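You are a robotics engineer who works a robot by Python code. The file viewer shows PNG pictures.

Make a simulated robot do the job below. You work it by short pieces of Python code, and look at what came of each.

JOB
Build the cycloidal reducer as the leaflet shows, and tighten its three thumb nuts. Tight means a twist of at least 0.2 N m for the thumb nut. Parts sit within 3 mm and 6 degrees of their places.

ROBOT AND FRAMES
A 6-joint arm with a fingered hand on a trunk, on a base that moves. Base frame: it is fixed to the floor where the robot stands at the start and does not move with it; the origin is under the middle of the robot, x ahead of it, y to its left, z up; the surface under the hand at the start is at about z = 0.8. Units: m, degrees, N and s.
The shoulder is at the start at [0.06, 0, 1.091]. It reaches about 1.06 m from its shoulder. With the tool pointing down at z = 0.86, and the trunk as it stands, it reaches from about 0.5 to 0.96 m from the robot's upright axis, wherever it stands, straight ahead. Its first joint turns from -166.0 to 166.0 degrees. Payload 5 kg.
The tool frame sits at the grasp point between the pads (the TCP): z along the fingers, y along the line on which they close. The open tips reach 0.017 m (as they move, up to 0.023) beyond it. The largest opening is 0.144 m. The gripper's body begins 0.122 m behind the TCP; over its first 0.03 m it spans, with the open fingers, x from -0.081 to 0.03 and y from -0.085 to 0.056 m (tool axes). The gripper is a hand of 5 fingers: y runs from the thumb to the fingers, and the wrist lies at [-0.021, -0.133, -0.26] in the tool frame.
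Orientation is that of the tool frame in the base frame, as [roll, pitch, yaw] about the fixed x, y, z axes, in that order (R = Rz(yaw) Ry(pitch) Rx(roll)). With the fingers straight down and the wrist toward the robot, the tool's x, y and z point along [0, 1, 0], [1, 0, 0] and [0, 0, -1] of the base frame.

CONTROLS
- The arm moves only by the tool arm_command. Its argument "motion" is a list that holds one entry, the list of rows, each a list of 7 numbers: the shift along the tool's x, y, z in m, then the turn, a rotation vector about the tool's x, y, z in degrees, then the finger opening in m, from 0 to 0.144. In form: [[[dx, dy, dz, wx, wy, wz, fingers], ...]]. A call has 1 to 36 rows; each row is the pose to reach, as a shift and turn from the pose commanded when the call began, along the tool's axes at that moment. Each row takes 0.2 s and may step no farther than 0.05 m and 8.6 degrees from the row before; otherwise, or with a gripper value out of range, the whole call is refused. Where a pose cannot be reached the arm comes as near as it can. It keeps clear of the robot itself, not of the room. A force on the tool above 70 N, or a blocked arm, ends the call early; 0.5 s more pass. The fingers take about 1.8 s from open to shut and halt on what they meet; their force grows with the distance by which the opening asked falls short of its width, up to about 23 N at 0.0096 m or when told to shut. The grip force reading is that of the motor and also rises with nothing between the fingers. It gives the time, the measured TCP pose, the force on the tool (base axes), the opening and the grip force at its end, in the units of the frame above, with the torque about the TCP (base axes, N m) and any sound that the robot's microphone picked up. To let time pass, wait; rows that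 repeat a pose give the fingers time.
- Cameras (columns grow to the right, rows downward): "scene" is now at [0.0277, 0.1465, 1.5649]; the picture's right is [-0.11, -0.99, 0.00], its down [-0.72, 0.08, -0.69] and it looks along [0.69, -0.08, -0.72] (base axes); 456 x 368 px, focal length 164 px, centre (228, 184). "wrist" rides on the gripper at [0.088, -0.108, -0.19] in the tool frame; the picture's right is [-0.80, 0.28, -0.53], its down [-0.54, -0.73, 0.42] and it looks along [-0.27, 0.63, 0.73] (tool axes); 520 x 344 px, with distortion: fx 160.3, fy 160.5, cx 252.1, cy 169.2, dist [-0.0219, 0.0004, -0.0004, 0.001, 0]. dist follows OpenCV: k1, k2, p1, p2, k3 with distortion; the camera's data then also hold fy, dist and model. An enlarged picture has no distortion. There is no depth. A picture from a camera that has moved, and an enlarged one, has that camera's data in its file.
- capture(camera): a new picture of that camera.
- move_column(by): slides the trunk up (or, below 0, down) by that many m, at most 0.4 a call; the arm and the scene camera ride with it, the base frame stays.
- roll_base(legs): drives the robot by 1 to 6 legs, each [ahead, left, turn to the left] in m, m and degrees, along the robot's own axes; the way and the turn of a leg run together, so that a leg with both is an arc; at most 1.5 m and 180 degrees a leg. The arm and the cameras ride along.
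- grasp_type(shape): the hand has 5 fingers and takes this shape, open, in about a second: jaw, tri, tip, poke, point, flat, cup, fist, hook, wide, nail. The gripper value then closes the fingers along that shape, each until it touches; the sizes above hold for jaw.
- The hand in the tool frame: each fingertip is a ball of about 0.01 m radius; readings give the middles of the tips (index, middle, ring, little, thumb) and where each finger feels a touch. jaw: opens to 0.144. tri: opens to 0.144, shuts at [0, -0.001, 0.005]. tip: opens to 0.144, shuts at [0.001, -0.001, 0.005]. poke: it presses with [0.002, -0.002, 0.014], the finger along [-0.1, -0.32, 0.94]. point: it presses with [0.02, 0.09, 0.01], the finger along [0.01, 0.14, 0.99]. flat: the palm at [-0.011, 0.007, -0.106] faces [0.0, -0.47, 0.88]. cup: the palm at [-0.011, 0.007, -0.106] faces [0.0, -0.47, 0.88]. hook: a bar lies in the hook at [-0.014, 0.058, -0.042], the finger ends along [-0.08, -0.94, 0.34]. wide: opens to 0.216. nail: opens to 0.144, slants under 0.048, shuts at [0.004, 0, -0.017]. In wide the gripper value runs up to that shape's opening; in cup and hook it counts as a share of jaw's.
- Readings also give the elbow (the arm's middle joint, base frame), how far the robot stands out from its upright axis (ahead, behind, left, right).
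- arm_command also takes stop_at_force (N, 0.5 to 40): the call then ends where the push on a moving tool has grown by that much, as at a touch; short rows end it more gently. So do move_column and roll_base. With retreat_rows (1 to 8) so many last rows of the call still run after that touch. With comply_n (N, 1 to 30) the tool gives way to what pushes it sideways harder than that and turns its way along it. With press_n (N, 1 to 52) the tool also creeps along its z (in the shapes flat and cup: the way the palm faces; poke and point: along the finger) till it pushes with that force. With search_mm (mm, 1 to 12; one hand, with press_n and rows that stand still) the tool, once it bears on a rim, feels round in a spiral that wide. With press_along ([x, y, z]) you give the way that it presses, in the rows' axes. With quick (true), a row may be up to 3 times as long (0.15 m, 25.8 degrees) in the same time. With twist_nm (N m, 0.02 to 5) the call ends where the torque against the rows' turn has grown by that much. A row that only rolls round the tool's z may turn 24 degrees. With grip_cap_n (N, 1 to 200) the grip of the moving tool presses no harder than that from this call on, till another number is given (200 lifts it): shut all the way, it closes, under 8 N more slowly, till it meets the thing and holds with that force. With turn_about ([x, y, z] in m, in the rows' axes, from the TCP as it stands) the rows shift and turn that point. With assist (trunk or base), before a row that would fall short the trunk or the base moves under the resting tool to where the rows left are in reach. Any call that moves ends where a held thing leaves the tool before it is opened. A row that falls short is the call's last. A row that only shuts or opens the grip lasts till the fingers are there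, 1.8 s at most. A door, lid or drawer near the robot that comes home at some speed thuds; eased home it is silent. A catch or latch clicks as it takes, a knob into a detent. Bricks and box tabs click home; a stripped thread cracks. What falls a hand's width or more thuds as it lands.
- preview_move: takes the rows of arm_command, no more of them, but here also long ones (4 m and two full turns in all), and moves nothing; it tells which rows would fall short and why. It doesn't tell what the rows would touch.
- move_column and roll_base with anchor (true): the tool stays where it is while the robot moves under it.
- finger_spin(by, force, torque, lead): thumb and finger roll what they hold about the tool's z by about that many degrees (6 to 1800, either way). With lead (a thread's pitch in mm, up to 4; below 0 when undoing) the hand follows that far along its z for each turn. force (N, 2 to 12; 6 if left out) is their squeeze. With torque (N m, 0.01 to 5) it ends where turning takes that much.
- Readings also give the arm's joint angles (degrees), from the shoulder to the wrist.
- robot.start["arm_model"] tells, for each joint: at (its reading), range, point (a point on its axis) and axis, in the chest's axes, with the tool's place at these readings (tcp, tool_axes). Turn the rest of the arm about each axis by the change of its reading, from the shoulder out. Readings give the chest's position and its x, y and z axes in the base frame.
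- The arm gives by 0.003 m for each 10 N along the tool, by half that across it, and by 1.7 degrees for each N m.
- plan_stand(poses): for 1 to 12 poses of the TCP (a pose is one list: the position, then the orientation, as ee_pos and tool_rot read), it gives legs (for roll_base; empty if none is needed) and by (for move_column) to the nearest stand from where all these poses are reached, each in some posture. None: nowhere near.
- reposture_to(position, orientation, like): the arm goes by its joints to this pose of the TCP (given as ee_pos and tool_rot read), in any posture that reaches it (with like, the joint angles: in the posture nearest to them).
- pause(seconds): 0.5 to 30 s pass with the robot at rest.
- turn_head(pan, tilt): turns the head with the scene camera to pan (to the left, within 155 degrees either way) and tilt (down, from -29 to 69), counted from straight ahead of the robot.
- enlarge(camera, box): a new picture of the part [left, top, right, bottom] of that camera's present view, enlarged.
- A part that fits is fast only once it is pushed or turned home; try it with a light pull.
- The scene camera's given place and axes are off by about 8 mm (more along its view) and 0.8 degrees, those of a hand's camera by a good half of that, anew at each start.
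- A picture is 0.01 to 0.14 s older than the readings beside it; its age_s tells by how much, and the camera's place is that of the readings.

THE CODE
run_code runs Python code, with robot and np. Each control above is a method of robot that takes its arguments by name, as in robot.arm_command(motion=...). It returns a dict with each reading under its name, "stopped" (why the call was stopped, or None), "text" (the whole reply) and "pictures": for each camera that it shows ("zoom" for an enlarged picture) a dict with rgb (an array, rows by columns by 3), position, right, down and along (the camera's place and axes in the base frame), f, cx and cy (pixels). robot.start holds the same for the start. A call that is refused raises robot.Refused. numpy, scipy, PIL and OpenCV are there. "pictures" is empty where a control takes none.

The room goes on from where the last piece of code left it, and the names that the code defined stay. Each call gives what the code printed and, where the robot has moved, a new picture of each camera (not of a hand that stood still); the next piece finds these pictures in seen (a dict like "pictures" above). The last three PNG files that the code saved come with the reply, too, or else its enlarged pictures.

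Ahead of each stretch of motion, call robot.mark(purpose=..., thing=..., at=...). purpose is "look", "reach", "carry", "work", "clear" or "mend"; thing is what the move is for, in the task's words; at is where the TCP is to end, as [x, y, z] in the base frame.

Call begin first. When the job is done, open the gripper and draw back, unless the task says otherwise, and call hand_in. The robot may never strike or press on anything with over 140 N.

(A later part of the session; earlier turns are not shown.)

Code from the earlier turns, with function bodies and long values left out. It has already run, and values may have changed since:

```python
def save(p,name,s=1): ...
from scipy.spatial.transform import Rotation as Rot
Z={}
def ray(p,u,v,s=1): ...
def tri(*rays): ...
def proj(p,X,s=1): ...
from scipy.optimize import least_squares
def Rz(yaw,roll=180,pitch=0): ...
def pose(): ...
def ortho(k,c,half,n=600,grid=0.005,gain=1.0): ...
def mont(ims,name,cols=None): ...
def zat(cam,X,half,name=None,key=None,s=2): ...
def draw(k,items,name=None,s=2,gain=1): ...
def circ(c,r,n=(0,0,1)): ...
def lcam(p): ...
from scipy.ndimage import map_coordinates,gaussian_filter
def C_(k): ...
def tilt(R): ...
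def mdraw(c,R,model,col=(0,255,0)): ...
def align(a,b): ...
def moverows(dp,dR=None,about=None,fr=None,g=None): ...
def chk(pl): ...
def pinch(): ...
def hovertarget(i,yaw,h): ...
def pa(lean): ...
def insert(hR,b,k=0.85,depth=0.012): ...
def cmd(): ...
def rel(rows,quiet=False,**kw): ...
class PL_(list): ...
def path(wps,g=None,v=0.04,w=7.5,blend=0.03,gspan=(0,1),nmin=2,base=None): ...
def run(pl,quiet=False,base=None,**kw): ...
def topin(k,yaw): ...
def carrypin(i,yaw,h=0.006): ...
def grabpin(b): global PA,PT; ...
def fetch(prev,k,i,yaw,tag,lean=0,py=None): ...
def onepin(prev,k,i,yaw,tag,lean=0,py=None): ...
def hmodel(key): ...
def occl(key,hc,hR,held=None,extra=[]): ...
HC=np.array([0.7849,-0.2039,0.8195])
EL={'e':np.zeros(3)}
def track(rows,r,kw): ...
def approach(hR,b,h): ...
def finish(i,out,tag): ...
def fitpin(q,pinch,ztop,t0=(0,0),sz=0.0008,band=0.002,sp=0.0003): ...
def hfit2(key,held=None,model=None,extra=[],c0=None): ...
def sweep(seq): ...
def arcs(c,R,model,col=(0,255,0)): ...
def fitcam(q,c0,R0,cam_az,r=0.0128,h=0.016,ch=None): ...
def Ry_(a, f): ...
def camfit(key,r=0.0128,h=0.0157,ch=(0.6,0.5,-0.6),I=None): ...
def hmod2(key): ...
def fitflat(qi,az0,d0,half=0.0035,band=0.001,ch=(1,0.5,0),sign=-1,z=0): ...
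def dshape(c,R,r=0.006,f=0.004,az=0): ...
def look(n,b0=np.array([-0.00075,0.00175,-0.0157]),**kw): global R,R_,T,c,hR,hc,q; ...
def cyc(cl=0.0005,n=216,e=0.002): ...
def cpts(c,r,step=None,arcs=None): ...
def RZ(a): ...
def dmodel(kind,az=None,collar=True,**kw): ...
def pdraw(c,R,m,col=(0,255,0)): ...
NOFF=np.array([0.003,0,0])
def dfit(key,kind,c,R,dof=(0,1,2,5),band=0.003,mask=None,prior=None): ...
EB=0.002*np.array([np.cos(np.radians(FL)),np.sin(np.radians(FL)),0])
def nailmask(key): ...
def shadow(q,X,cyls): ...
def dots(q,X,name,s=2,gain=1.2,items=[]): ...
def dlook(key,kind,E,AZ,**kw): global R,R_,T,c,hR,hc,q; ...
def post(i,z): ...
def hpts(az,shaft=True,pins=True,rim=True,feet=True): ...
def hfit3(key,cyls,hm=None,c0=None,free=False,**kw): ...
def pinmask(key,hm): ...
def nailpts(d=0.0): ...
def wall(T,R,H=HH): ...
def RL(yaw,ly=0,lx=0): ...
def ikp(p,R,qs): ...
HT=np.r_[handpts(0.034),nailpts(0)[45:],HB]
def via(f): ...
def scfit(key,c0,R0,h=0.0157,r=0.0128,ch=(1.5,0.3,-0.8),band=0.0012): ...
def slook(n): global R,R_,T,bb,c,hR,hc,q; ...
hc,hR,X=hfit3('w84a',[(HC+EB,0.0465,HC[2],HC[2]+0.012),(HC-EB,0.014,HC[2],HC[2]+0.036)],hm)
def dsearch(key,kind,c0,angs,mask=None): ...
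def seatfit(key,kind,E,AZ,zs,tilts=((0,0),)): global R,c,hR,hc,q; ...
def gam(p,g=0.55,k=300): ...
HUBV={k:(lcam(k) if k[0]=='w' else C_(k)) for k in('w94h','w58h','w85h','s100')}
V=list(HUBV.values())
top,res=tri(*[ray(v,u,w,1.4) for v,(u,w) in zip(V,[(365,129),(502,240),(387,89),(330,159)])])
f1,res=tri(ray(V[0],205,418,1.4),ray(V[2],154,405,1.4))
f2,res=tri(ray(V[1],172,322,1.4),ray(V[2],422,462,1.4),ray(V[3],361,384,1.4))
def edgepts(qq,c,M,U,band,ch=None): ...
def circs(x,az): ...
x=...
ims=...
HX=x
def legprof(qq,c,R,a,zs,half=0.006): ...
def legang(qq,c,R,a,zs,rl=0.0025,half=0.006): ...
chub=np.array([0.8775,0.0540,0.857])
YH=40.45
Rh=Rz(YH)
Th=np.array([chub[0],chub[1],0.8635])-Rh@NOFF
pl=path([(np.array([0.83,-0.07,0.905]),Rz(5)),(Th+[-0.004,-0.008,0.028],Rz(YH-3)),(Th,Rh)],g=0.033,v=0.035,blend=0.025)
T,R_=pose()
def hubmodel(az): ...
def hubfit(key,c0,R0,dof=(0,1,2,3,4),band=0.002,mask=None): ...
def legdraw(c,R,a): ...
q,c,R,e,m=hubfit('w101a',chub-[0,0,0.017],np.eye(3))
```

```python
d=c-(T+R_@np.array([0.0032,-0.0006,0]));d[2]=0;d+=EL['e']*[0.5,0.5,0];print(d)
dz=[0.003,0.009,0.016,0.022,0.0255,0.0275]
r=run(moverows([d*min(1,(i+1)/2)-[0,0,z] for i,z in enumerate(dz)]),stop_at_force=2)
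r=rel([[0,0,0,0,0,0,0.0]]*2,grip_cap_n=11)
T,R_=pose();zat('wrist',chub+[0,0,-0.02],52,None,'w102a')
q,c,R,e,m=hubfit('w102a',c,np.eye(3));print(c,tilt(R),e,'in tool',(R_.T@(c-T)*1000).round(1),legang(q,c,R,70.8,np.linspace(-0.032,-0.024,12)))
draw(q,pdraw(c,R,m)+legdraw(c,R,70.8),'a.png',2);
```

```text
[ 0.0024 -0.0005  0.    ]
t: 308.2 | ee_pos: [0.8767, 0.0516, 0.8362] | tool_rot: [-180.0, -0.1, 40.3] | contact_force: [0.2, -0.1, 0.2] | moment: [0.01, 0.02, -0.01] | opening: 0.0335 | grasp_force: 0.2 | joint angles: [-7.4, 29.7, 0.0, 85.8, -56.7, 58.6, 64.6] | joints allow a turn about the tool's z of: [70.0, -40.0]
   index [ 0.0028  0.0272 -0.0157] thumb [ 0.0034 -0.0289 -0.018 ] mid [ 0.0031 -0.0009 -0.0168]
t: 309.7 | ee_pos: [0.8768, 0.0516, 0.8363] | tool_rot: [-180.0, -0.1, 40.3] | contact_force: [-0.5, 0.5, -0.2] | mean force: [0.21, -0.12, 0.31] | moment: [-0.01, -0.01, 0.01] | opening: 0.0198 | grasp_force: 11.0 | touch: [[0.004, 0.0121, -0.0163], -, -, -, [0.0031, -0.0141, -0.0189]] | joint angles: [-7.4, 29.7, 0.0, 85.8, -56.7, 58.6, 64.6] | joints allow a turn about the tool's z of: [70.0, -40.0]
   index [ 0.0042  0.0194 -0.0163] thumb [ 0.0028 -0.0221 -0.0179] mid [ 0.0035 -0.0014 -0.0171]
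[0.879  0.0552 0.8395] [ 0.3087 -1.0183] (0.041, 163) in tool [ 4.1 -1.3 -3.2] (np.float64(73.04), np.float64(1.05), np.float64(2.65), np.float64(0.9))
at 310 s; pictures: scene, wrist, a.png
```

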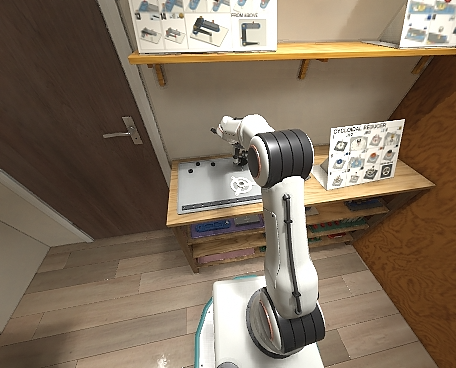

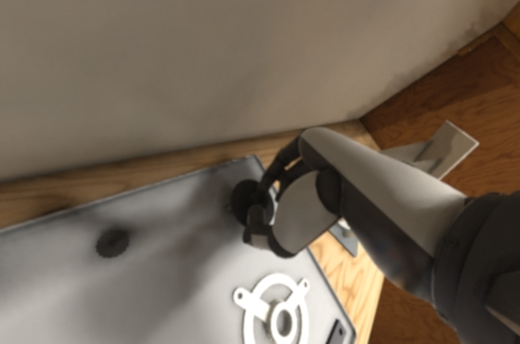

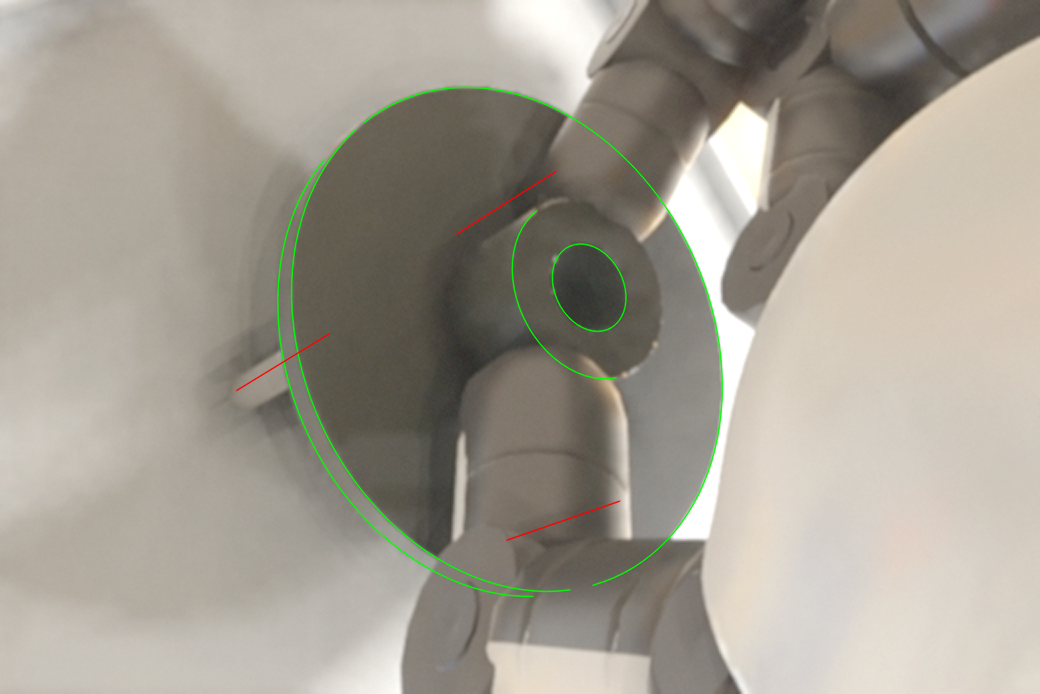

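```python
HI=dict(c=R_.T@(c-T),R=R_.T@RZ(72.5))     # part x: toward the visible leg
Rt=RZ(55.35)@HI['R'].T;Tt=HC+[0,0,0.028+0.007+0.0355]-Rt@HI['c'];print(Tt,Rot.from_matrix(Rt).as_euler('xyz',degrees=True))
p0,Rc0=cmd()
pl=path([(p0+[-0.003,-0.004,0.045],Rc0),(np.array([0.845,-0.04,0.92]),RZ(-6)@Rc0),(np.array([Tt[0]+0.001,Tt[1]+0.003,0.921]),Rt),(Tt,Rt)],v=0.024,blend=0.012)
chk(pl);print([tuple(map(float,p.round(3))) for p,R,g in pl[-8:]])
robot.mark(purpose='carry',thing='output hub',at=[float(a) for a in Tt-[0,0,0.03]])
r=run(pl)
T,R_=pose();zat('wrist',T+[0,0,-0.022],72,'a.png','w103a');zat('wrist',T+R_@(HI['c']+HI['R']@[0.03,0,-0.034]),18,'c.png','w103b');
```

```text
[ 0.7817 -0.2067  0.8868] [-180.     -0.1    23.15]
n 17 end [ 16.  20.  93. -53.  57.  57.   0.] j4max 93.0 j6min 57.0 step 3.0 leaflet 48
[(0.821, -0.102, 0.92), (0.813, -0.123, 0.921), (0.805, -0.145, 0.921), (0.797, -0.166, 0.921), (0.789, -0.188, 0.921), (0.783, -0.204, 0.915), (0.782, -0.206, 0.894), (0.782, -0.207, 0.887)]
   landed off by [ 0.7 -0.7 -0.8] [-0.   -0.    0.35]
t: 314.0 | ee_pos: [0.7824, -0.2074, 0.886] | tool_rot: [180.0, -0.1, 23.5] | contact_force: [0.2, -0.2, 0.1] | moment: [0.01, -0.01, 0.0] | opening: 0.0198 | grasp_force: 10.9 | touch: [[0.0049, 0.0127, -0.0165], -, -, -, [0.0029, -0.0141, -0.0179]] | joint angles: [16.3, 19.7, 0.0, 93.1, -53.3, 56.5, 56.6] | joints allow a turn about the tool's z of: [80.0, -40.0]
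   index [ 0.0042  0.0194 -0.0163] thumb [ 0.0028 -0.0221 -0.0179] mid [ 0.0035 -0.0014 -0.0171]
at 314 s; pictures: scene, wrist, a.png, c.png
```

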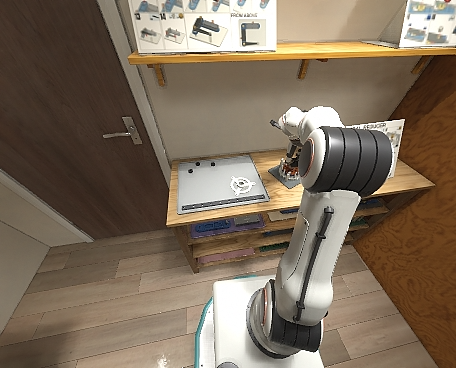

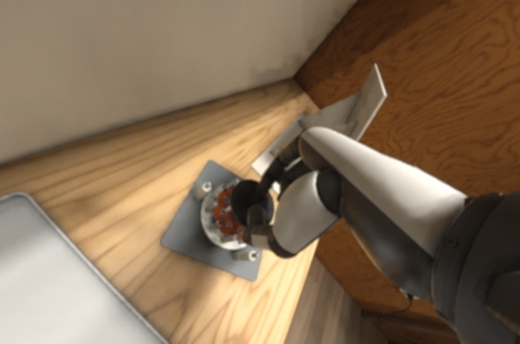

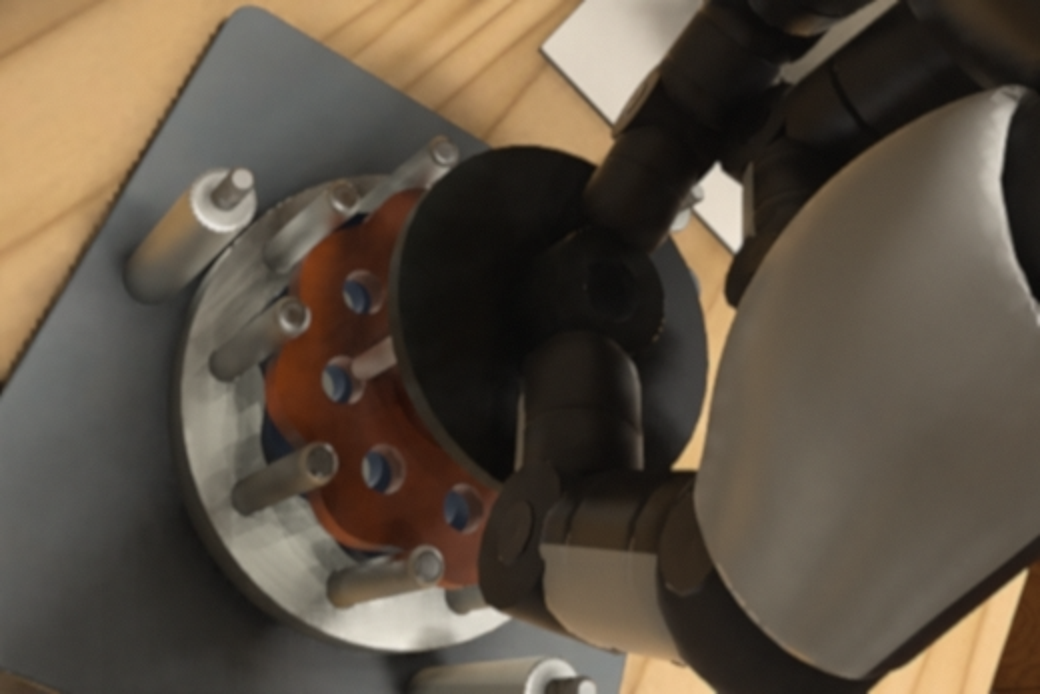

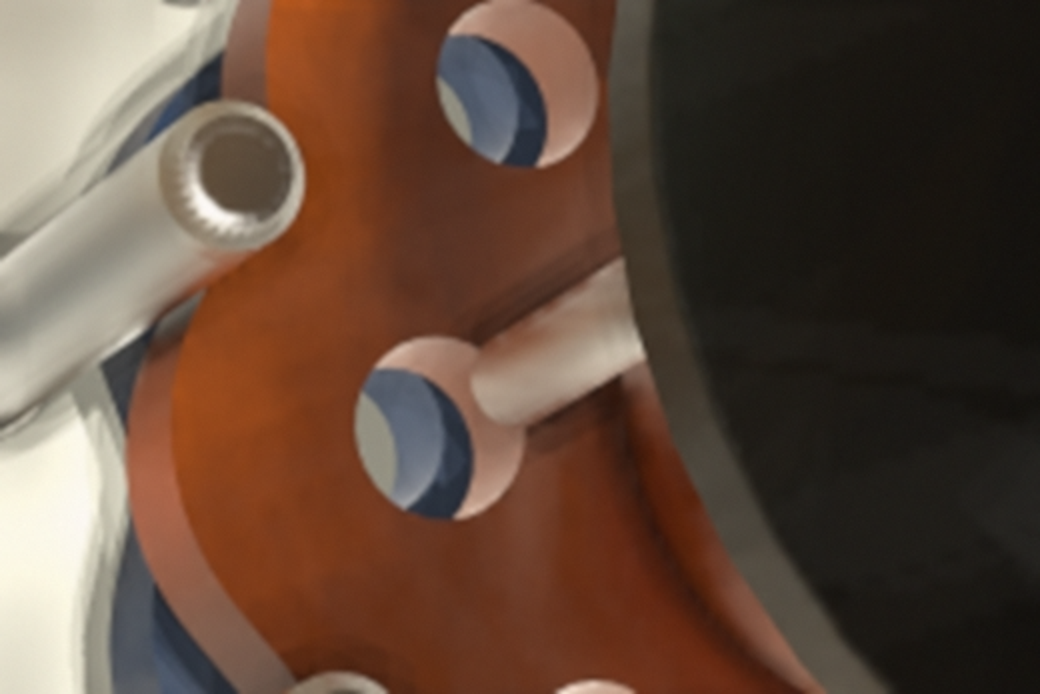

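```python
def avgzat(X,half,key,n=4):
    ims=[np.asarray(zat('wrist',X,half,None,key)['rgb']).astype(float) for i in range(n)];Z[key]['rgb']=np.mean(ims,0);return Z[key]
def hublook(n,zs=(-0.032,-0.026)):
    global q,c,R,hc,hR,T,R_,la
    T,R_=pose();avgzat(T+[0,0,-0.015],72,n+'a');avgzat(T+R_@HI['c']+[0,0,0.002],44,n+'h');avgzat(T+R_@(HI['c']+HI['R']@[0.03,0,-0.034]),18,n+'b')
    q,c,R,e,m=hubfit(n+'h',T+R_@HI['c'],R_@HI['R'],band=0.0015)
    draw(q,pdraw(c,R,m),'c.png',2)
    hc,hR,X=hfit3(n+'a',[(c,0.039,c[2]-0.005,c[2]+0.001),(c,0.014,c[2],c[2]+0.018),(HC-EB,0.046,HC[2]+0.004,HC[2]+0.028)],nailmask(n+'a'),shaft=False)
    la=legang(lcam(n+'b'),c,R,55.35,np.linspace(*zs,10)) if zs else None
    print('in tool',(R_.T@(c-T)*1000).round(1),e,'flange bottom',((c+R@[0,0,-0.0043]-hc)*1000).round(2),'tilt',tilt(R).round(2),'feet centre',((c+R@[0,0,-0.0355]-hc)*1000).round(2),'leg',la)
    dots(lcam(n+'a'),X,'a.png',items=pdraw(hc-EB+[0,0,0.028],RZ(-4.65),dmodel('o',collar=False)),gain=1.5)
    draw(lcam(n+'b'),legdraw(c,R,la[0] if la else 55.35)[:1]+[(circ(hc+RZ(55.35)@[0.03,0,0]+s*EB+[0,0,z],0.00488),col) for s,z,col in((-1,0.028,(0,255,0)),(1,0.012,(0,255,255)))]+[(circ(c+R@(RZ(la[0] if la else 55.35)@[0.03,0,0]+[0,0,-0.0355]),0.0025),(255,0,0))],'b.png',2,1.3)
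hublook('w103')
```

```text
housing [ 0.7855 -0.2042  0.819 ] [0.   0.   0.04] (0.112, 236) sd [0.03 0.05 0.13]
in tool [ 4.3 -1.6 -3.4] (0.042, 157) flange bottom [ 0.2   0.12 66.13] tilt [ 0.3  -1.25] feet centre [ 0.03  0.8  34.93] leg (np.float64(56.62), np.float64(0.6), np.float64(2.5), np.float64(0.9))
at 314 s; pictures: c.png, a.png, b.png
```

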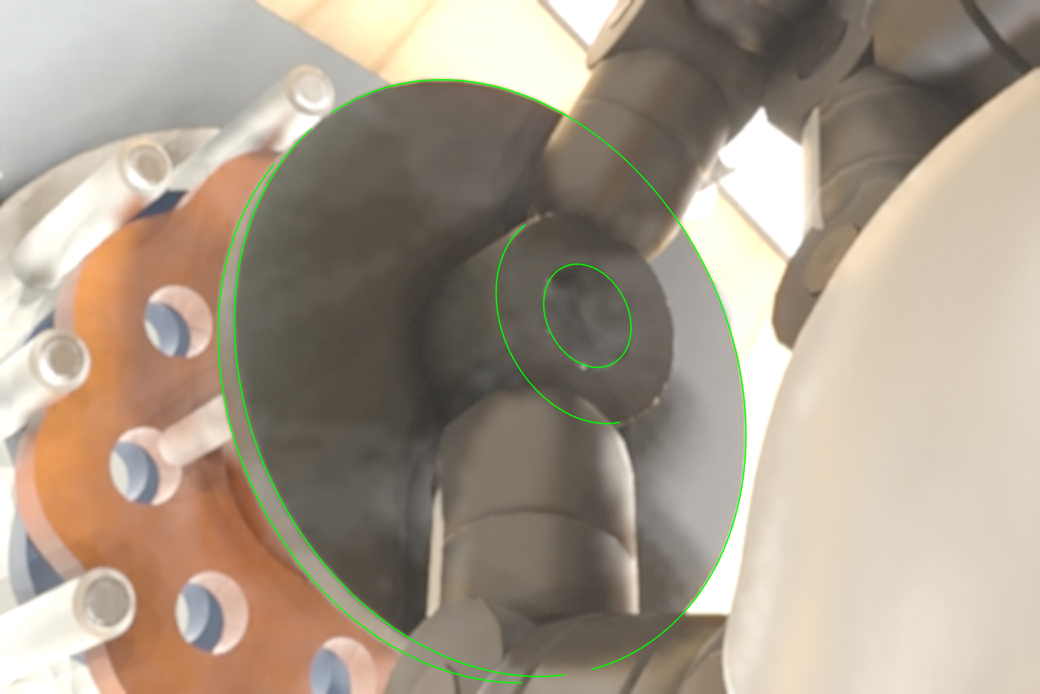

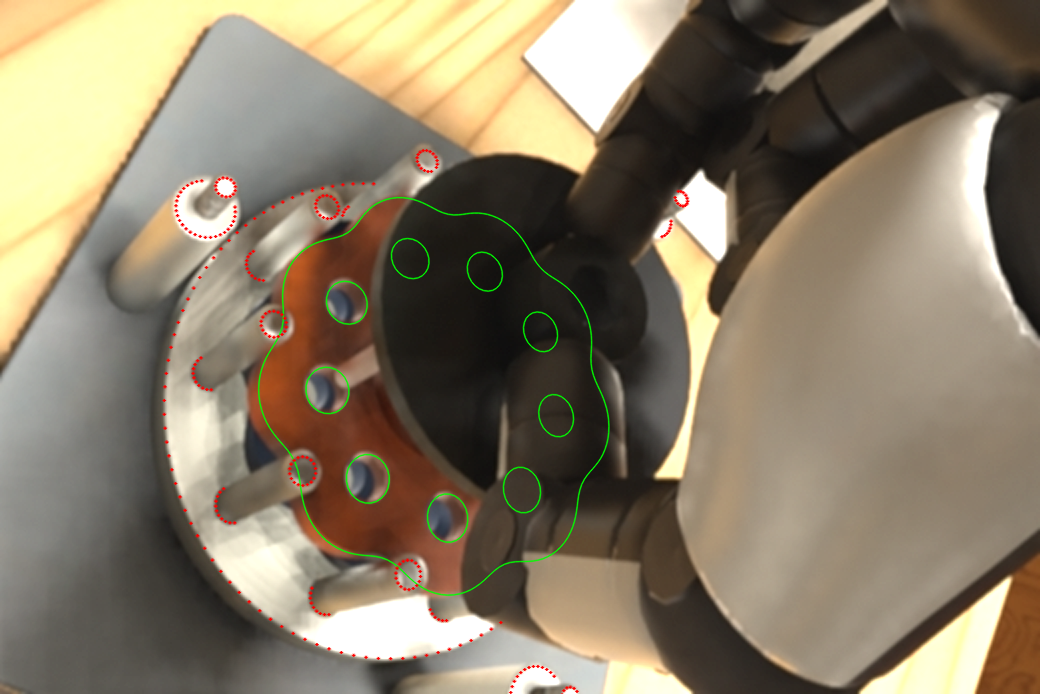

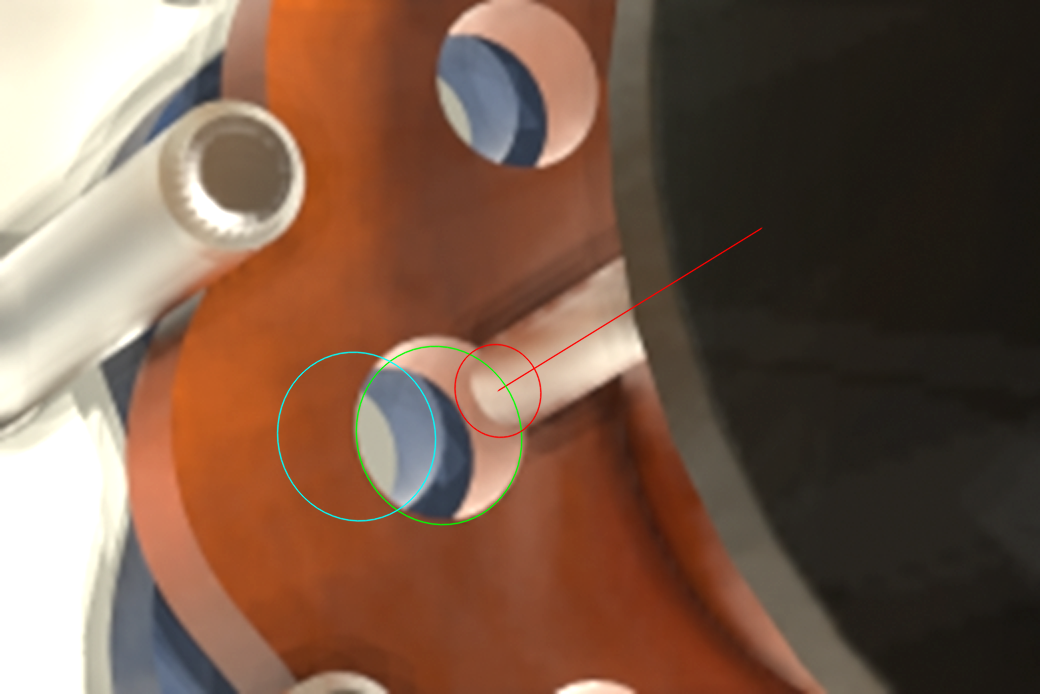

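```python
d=np.array([0.0001,0.0002,0]);dz=[0.001,0.0035,0.006,0.008,0.0105,0.013]
robot.mark(purpose='work',thing='output hub',at=[0.782,-0.2072,0.856])
r=run(moverows([d-[0,0,z] for z in dz],RZ(-1.6)@Rot.from_rotvec([-0.3,-0.2,0],degrees=True).as_matrix(),c,fr=[0.6,1]),stop_at_force=2)
HI=dict(c=np.array([0.0041,-0.0013,-0.0031]),R=HI['R']);hublook('w104',zs=(-0.029,-0.024))
```

```text
t: 315.6 | ee_pos: [0.7821, -0.2061, 0.8726] | tool_rot: [179.8, -0.4, 21.9] | contact_force: [0.4, -0.5, 0.2] | moment: [0.02, 0.0, 0.01] | opening: 0.0198 | grasp_force: 10.6 | touch: [[0.0046, 0.0118, -0.0164], -, -, -, [0.0026, -0.0137, -0.018]] | joint angles: [15.9, 20.4, 0.0, 94.1, -54.6, 55.8, 60.2] | joints allow a turn about the tool's z of: [80.0, -30.0]
   index [ 0.0042  0.0194 -0.0163] thumb [ 0.0028 -0.0221 -0.0179] mid [ 0.0035 -0.0014 -0.0171]
housing [ 0.7851 -0.2038  0.818 ] [ 0.   0.  -0.1] (0.113, 258) sd [0.04 0.05 0.11]
in tool [ 4.2 -1.2 -3. ] (0.051, 157) flange bottom [ 0.34  0.49 53.35] tilt [ 0.25 -0.87] feet centre [ 0.21  0.96 22.15] leg (np.float64(55.35), np.float64(0.0), np.float64(2.2), np.float64(0.91))
at 316 s; pictures: scene, wrist, c.png, a.png, b.png
```

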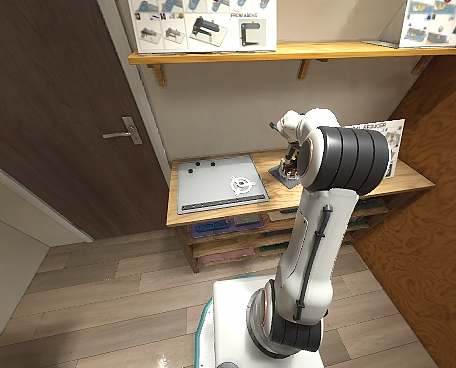

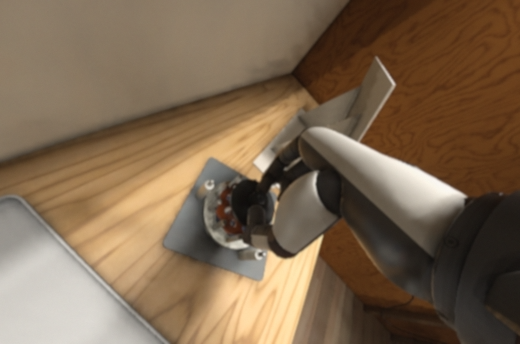

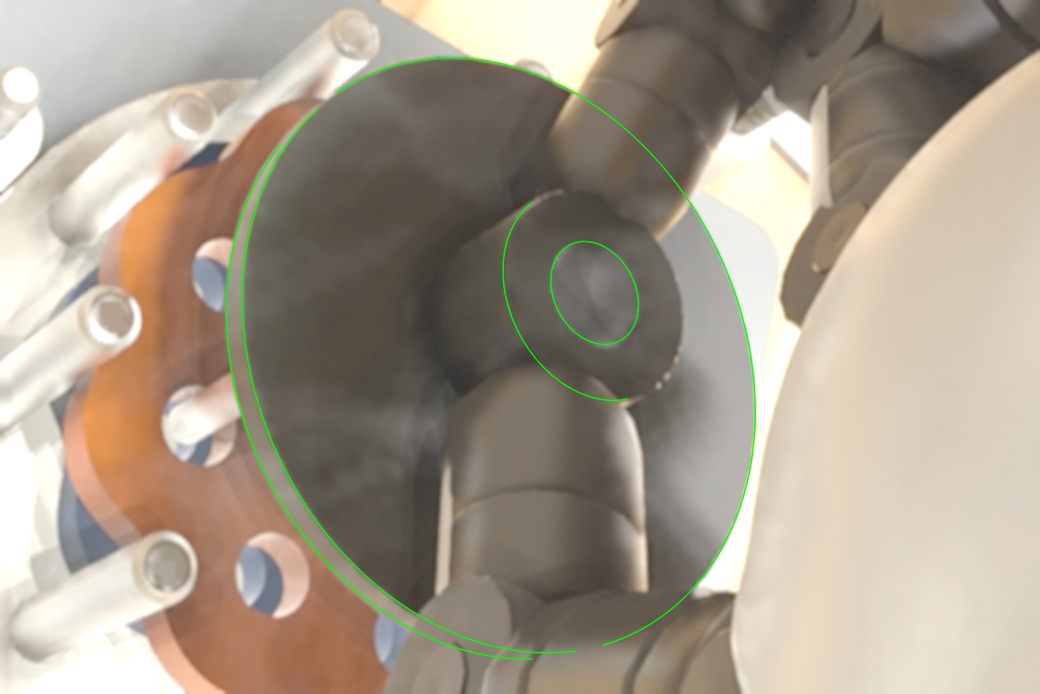

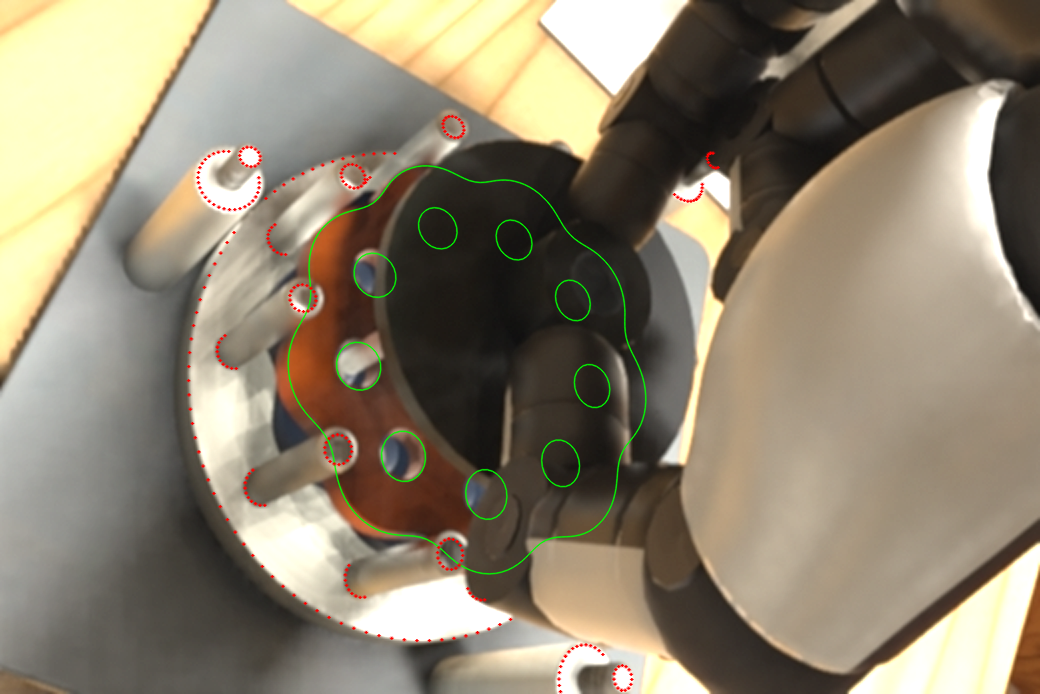

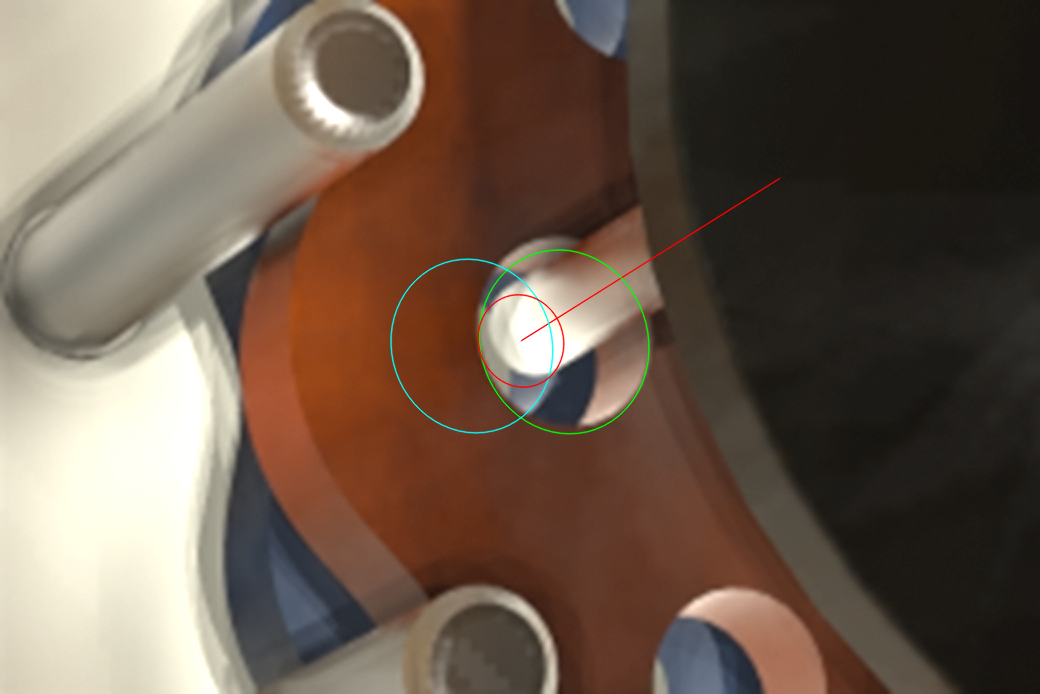

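```python
d=np.array([-0.0003,-0.0003,0]);dz=[0.0012,0.003,0.005,0.008,0.0105,0.013,0.016,0.018]
r=run(moverows([d-[0,0,z] for z in dz]),stop_at_force=2.5)
hublook('w105',zs=None)
```

```text
t: 318.0 | ee_pos: [0.7824, -0.2088, 0.8559] | tool_rot: [179.8, -0.4, 21.9] | contact_force: [0.0, -0.1, 1.7] | moment: [-0.02, 0.0, -0.01] | opening: 0.0198 | grasp_force: 10.6 | touch: [[0.006, 0.012, -0.0166], -, -, -, [0.0037, -0.0139, -0.0181]] | joint angles: [16.0, 21.3, 0.0, 95.3, -55.4, 53.8, 62.7] | joints allow a turn about the tool's z of: [90.0, -30.0] | stopped in row 8: the force on the tool changed by as much as was asked; the commanded pose now lies on the row's line, as far along as the tool got
   index [ 0.0042  0.0194 -0.0163] thumb [ 0.0028 -0.0221 -0.0179] mid [ 0.0035 -0.0014 -0.0171]
housing [ 0.7859 -0.2057  0.8181] [ 0.    0.   -0.07] (0.122, 220) sd [0.04 0.05 0.11]
in tool [ 4.7 -2.2 -4.9] (0.069, 158) flange bottom [ 0.04  0.72 38.37] tilt [ 0.18 -0.92] feet centre [-0.06  1.22  7.17] leg None
at 318 s; pictures: scene, wrist, c.png, a.png, b.png
```

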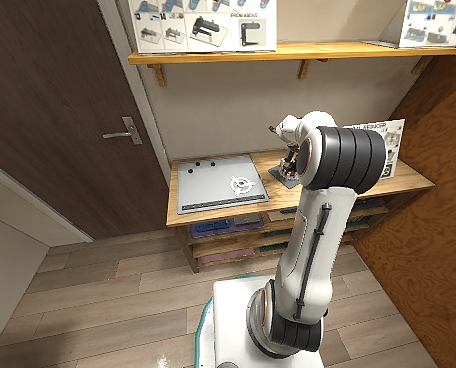

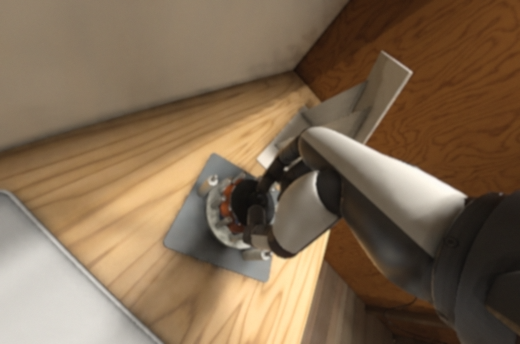

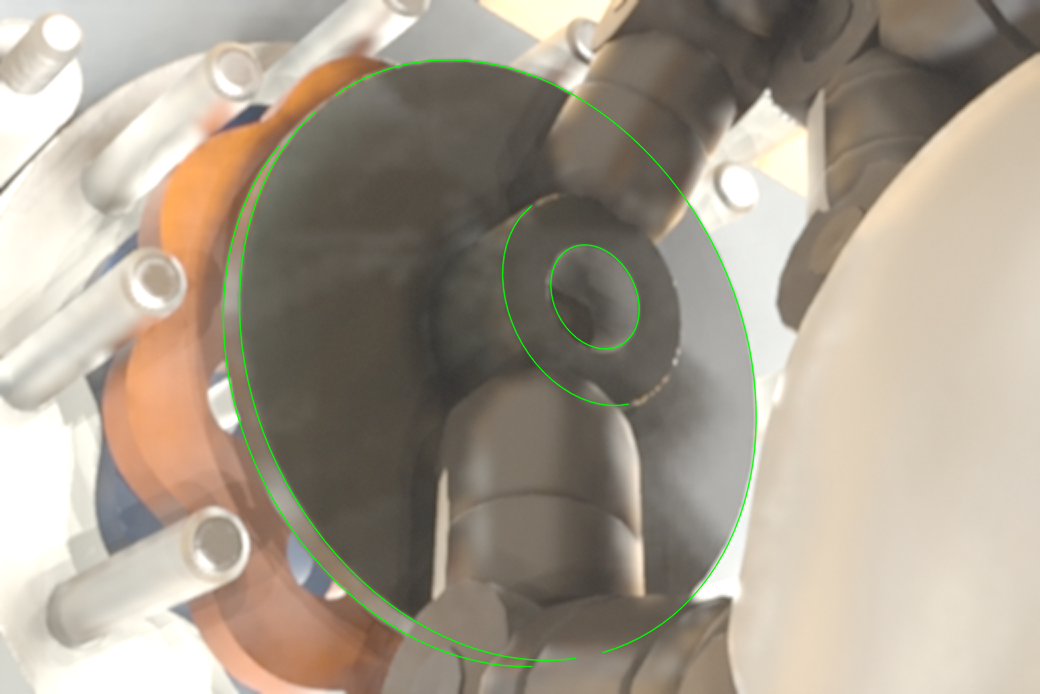

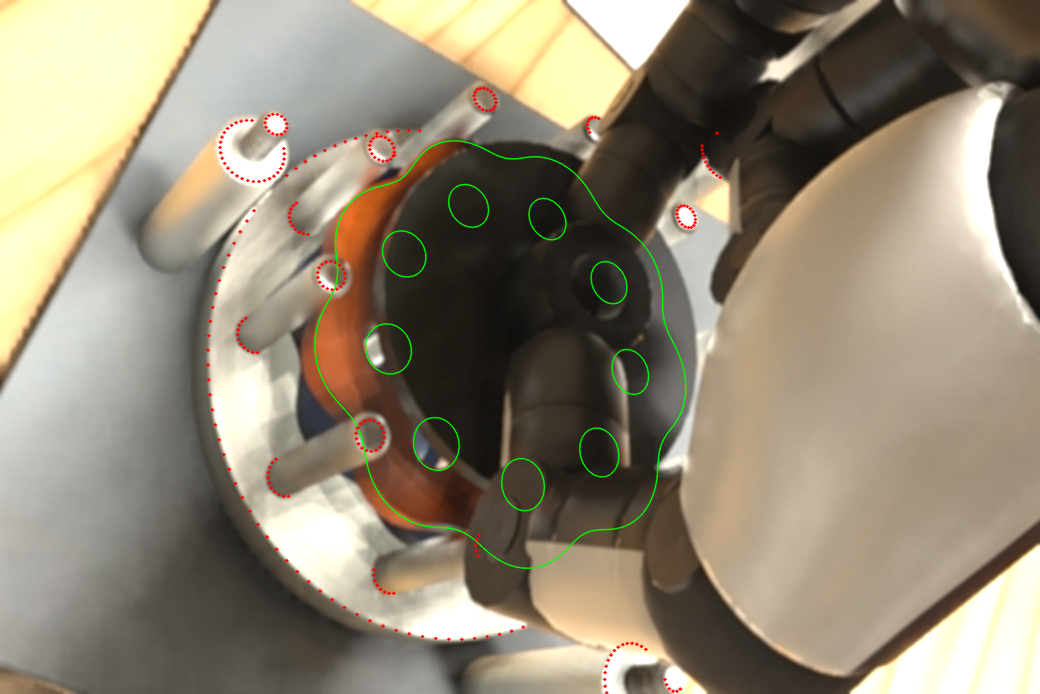

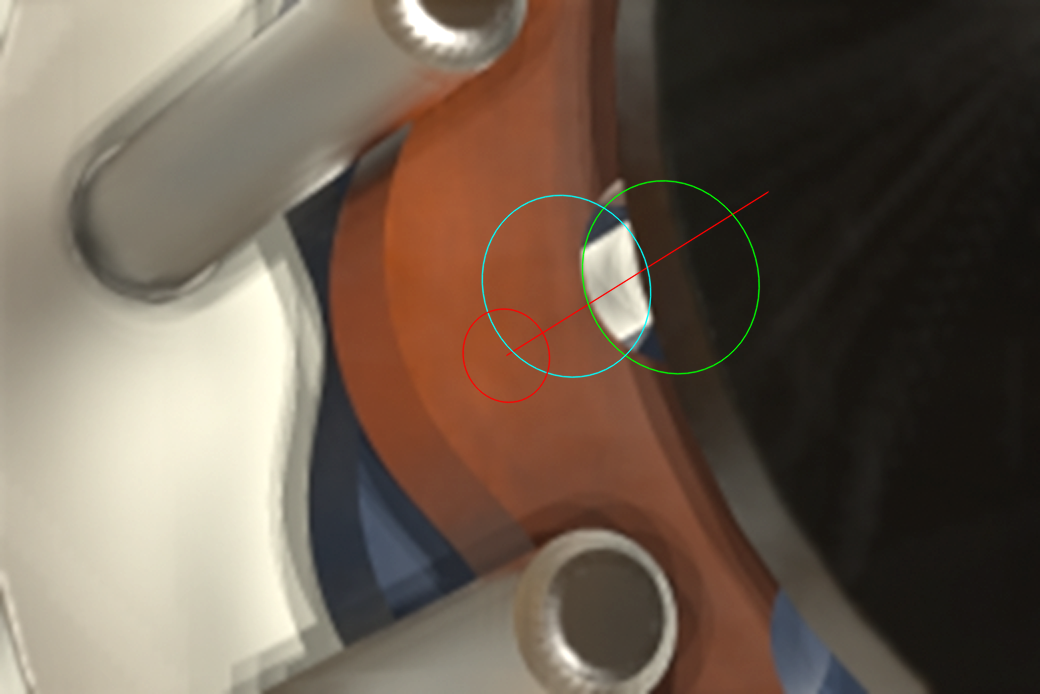

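```python
T,R_=pose()
robot.mark(purpose='clear',thing='output hub',at=[float(T[0]),float(T[1]),0.905])
dz=[0,0.003,0.012,0.028,0.042,0.049]
r=run(moverows([np.array([0,0,z]) for z in dz],g=[0.033,0.033,0.036,0.042,0.047,0.047]))
T,R_=pose();avgzat(HC+[0,0,0.035],60,'w106a');avgzat(HC+[0,0,0.045],36,'w106h');hm=nailmask('w106a')
hc,hR,X=hfit3('w106a',[(HC,0.039,HC[2]+0.035,HC[2]+0.041),(HC,0.014,HC[2],HC[2]+0.058),(HC-EB,0.046,HC[2]+0.004,HC[2]+0.028)],hm,shaft=False)
q,c,R,e,m=hubfit('w106h',hc+[0,0,0.0405],np.eye(3),band=0.0015,mask=pinmask('w106h',hm));print((c-hc)*1000,tilt(R),e)
dots(gam(lcam('w106a'),0.7,280),X,'a.png',items=pdraw(c,R,m),gain=1);save(gam(Z['w106h']),'b.png',2)
```

```text
t: 320.3 | ee_pos: [0.7832, -0.208, 0.9066] | tool_rot: [179.8, -0.4, 21.8] | contact_force: [-0.2, -0.6, 0.6] | moment: [-0.02, -0.04, 0.02] | opening: 0.0452 | grasp_force: 0.1 | joint angles: [16.0, 19.0, 0.0, 91.4, -53.6, 59.6, 55.7] | joints allow a turn about the tool's z of: [80.0, -150.0]
   index [ 0.0021  0.0341 -0.0149] thumb [ 0.0019 -0.0346 -0.0176] mid [ 0.002  -0.0003 -0.0163]
housing [ 0.7857 -0.2051  0.8193] [ 0.    0.   -0.23] (0.099, 272) sd [0.03 0.04 0.09]
[-0.0106  0.5781 42.8205] [-0.1414 -0.4301] (0.041, 175)
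at 320 s; pictures: scene, wrist, a.png, b.png
```

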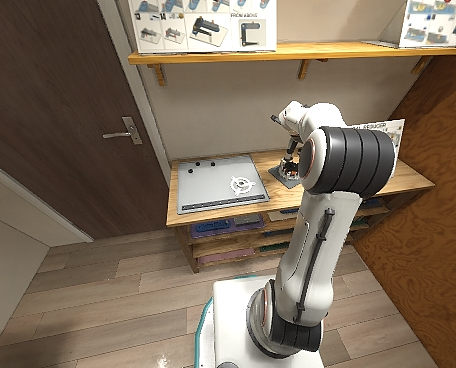

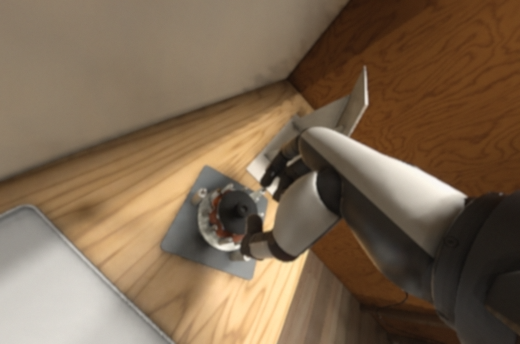

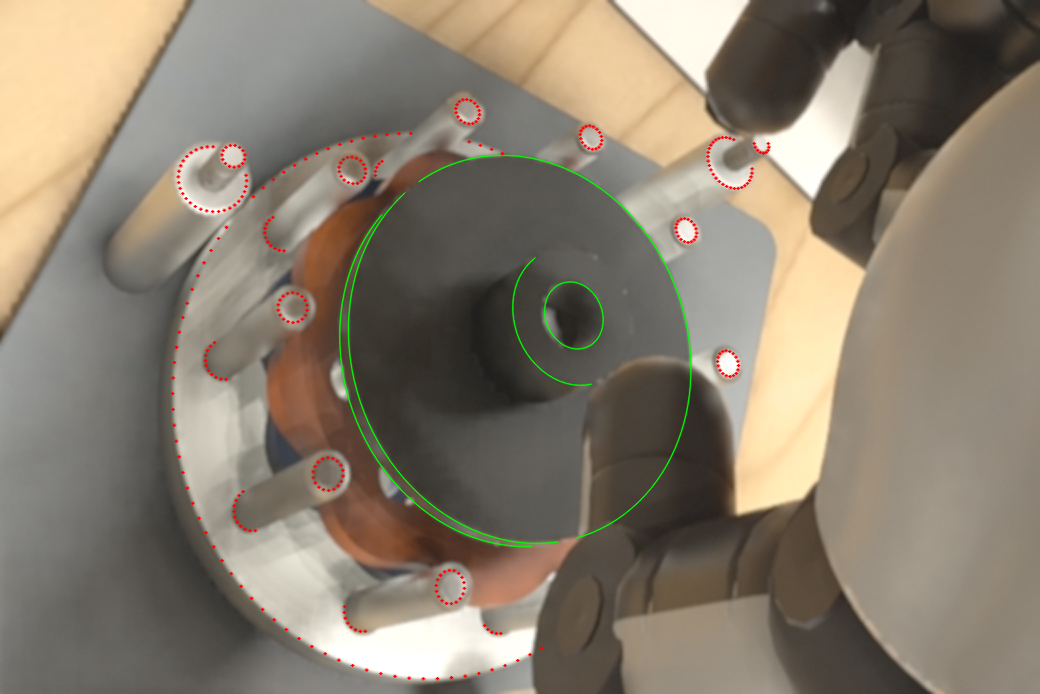

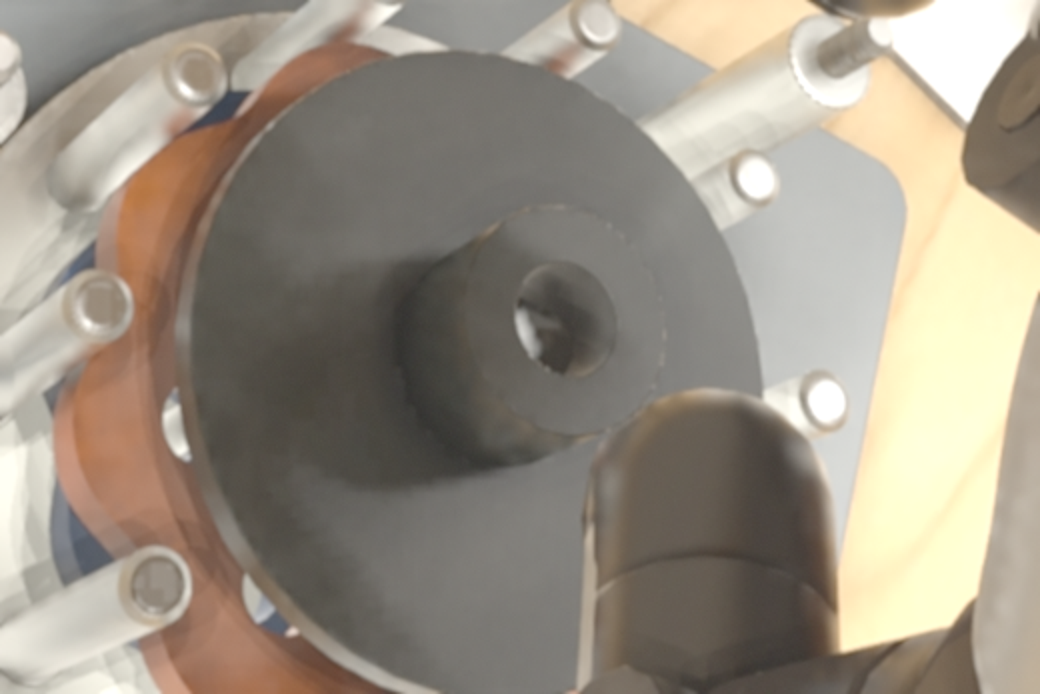

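```python
zat('scene',[0.724,0.077,0.81],20,None,'s107')
CV={k:(lcam(k) if k[0]=='w' else C_(k)) for k in('w58c','w94c','w85c','s107')}
ims=[ortho(v,[0.724,0.077,0.809],0.09,700,0.01,1.0) for v in CV.values()];mont(ims,'a.png',2)
for k,v in CV.items(): print(k,v['position'].round(3))
```

```text
w58c [0.705 0.089 1.042]
w94c [0.89  0.266 1.043]
w85c [0.838 0.425 1.031]
s107 [0.152 0.209 1.433]
at 320 s; pictures: a.png
```

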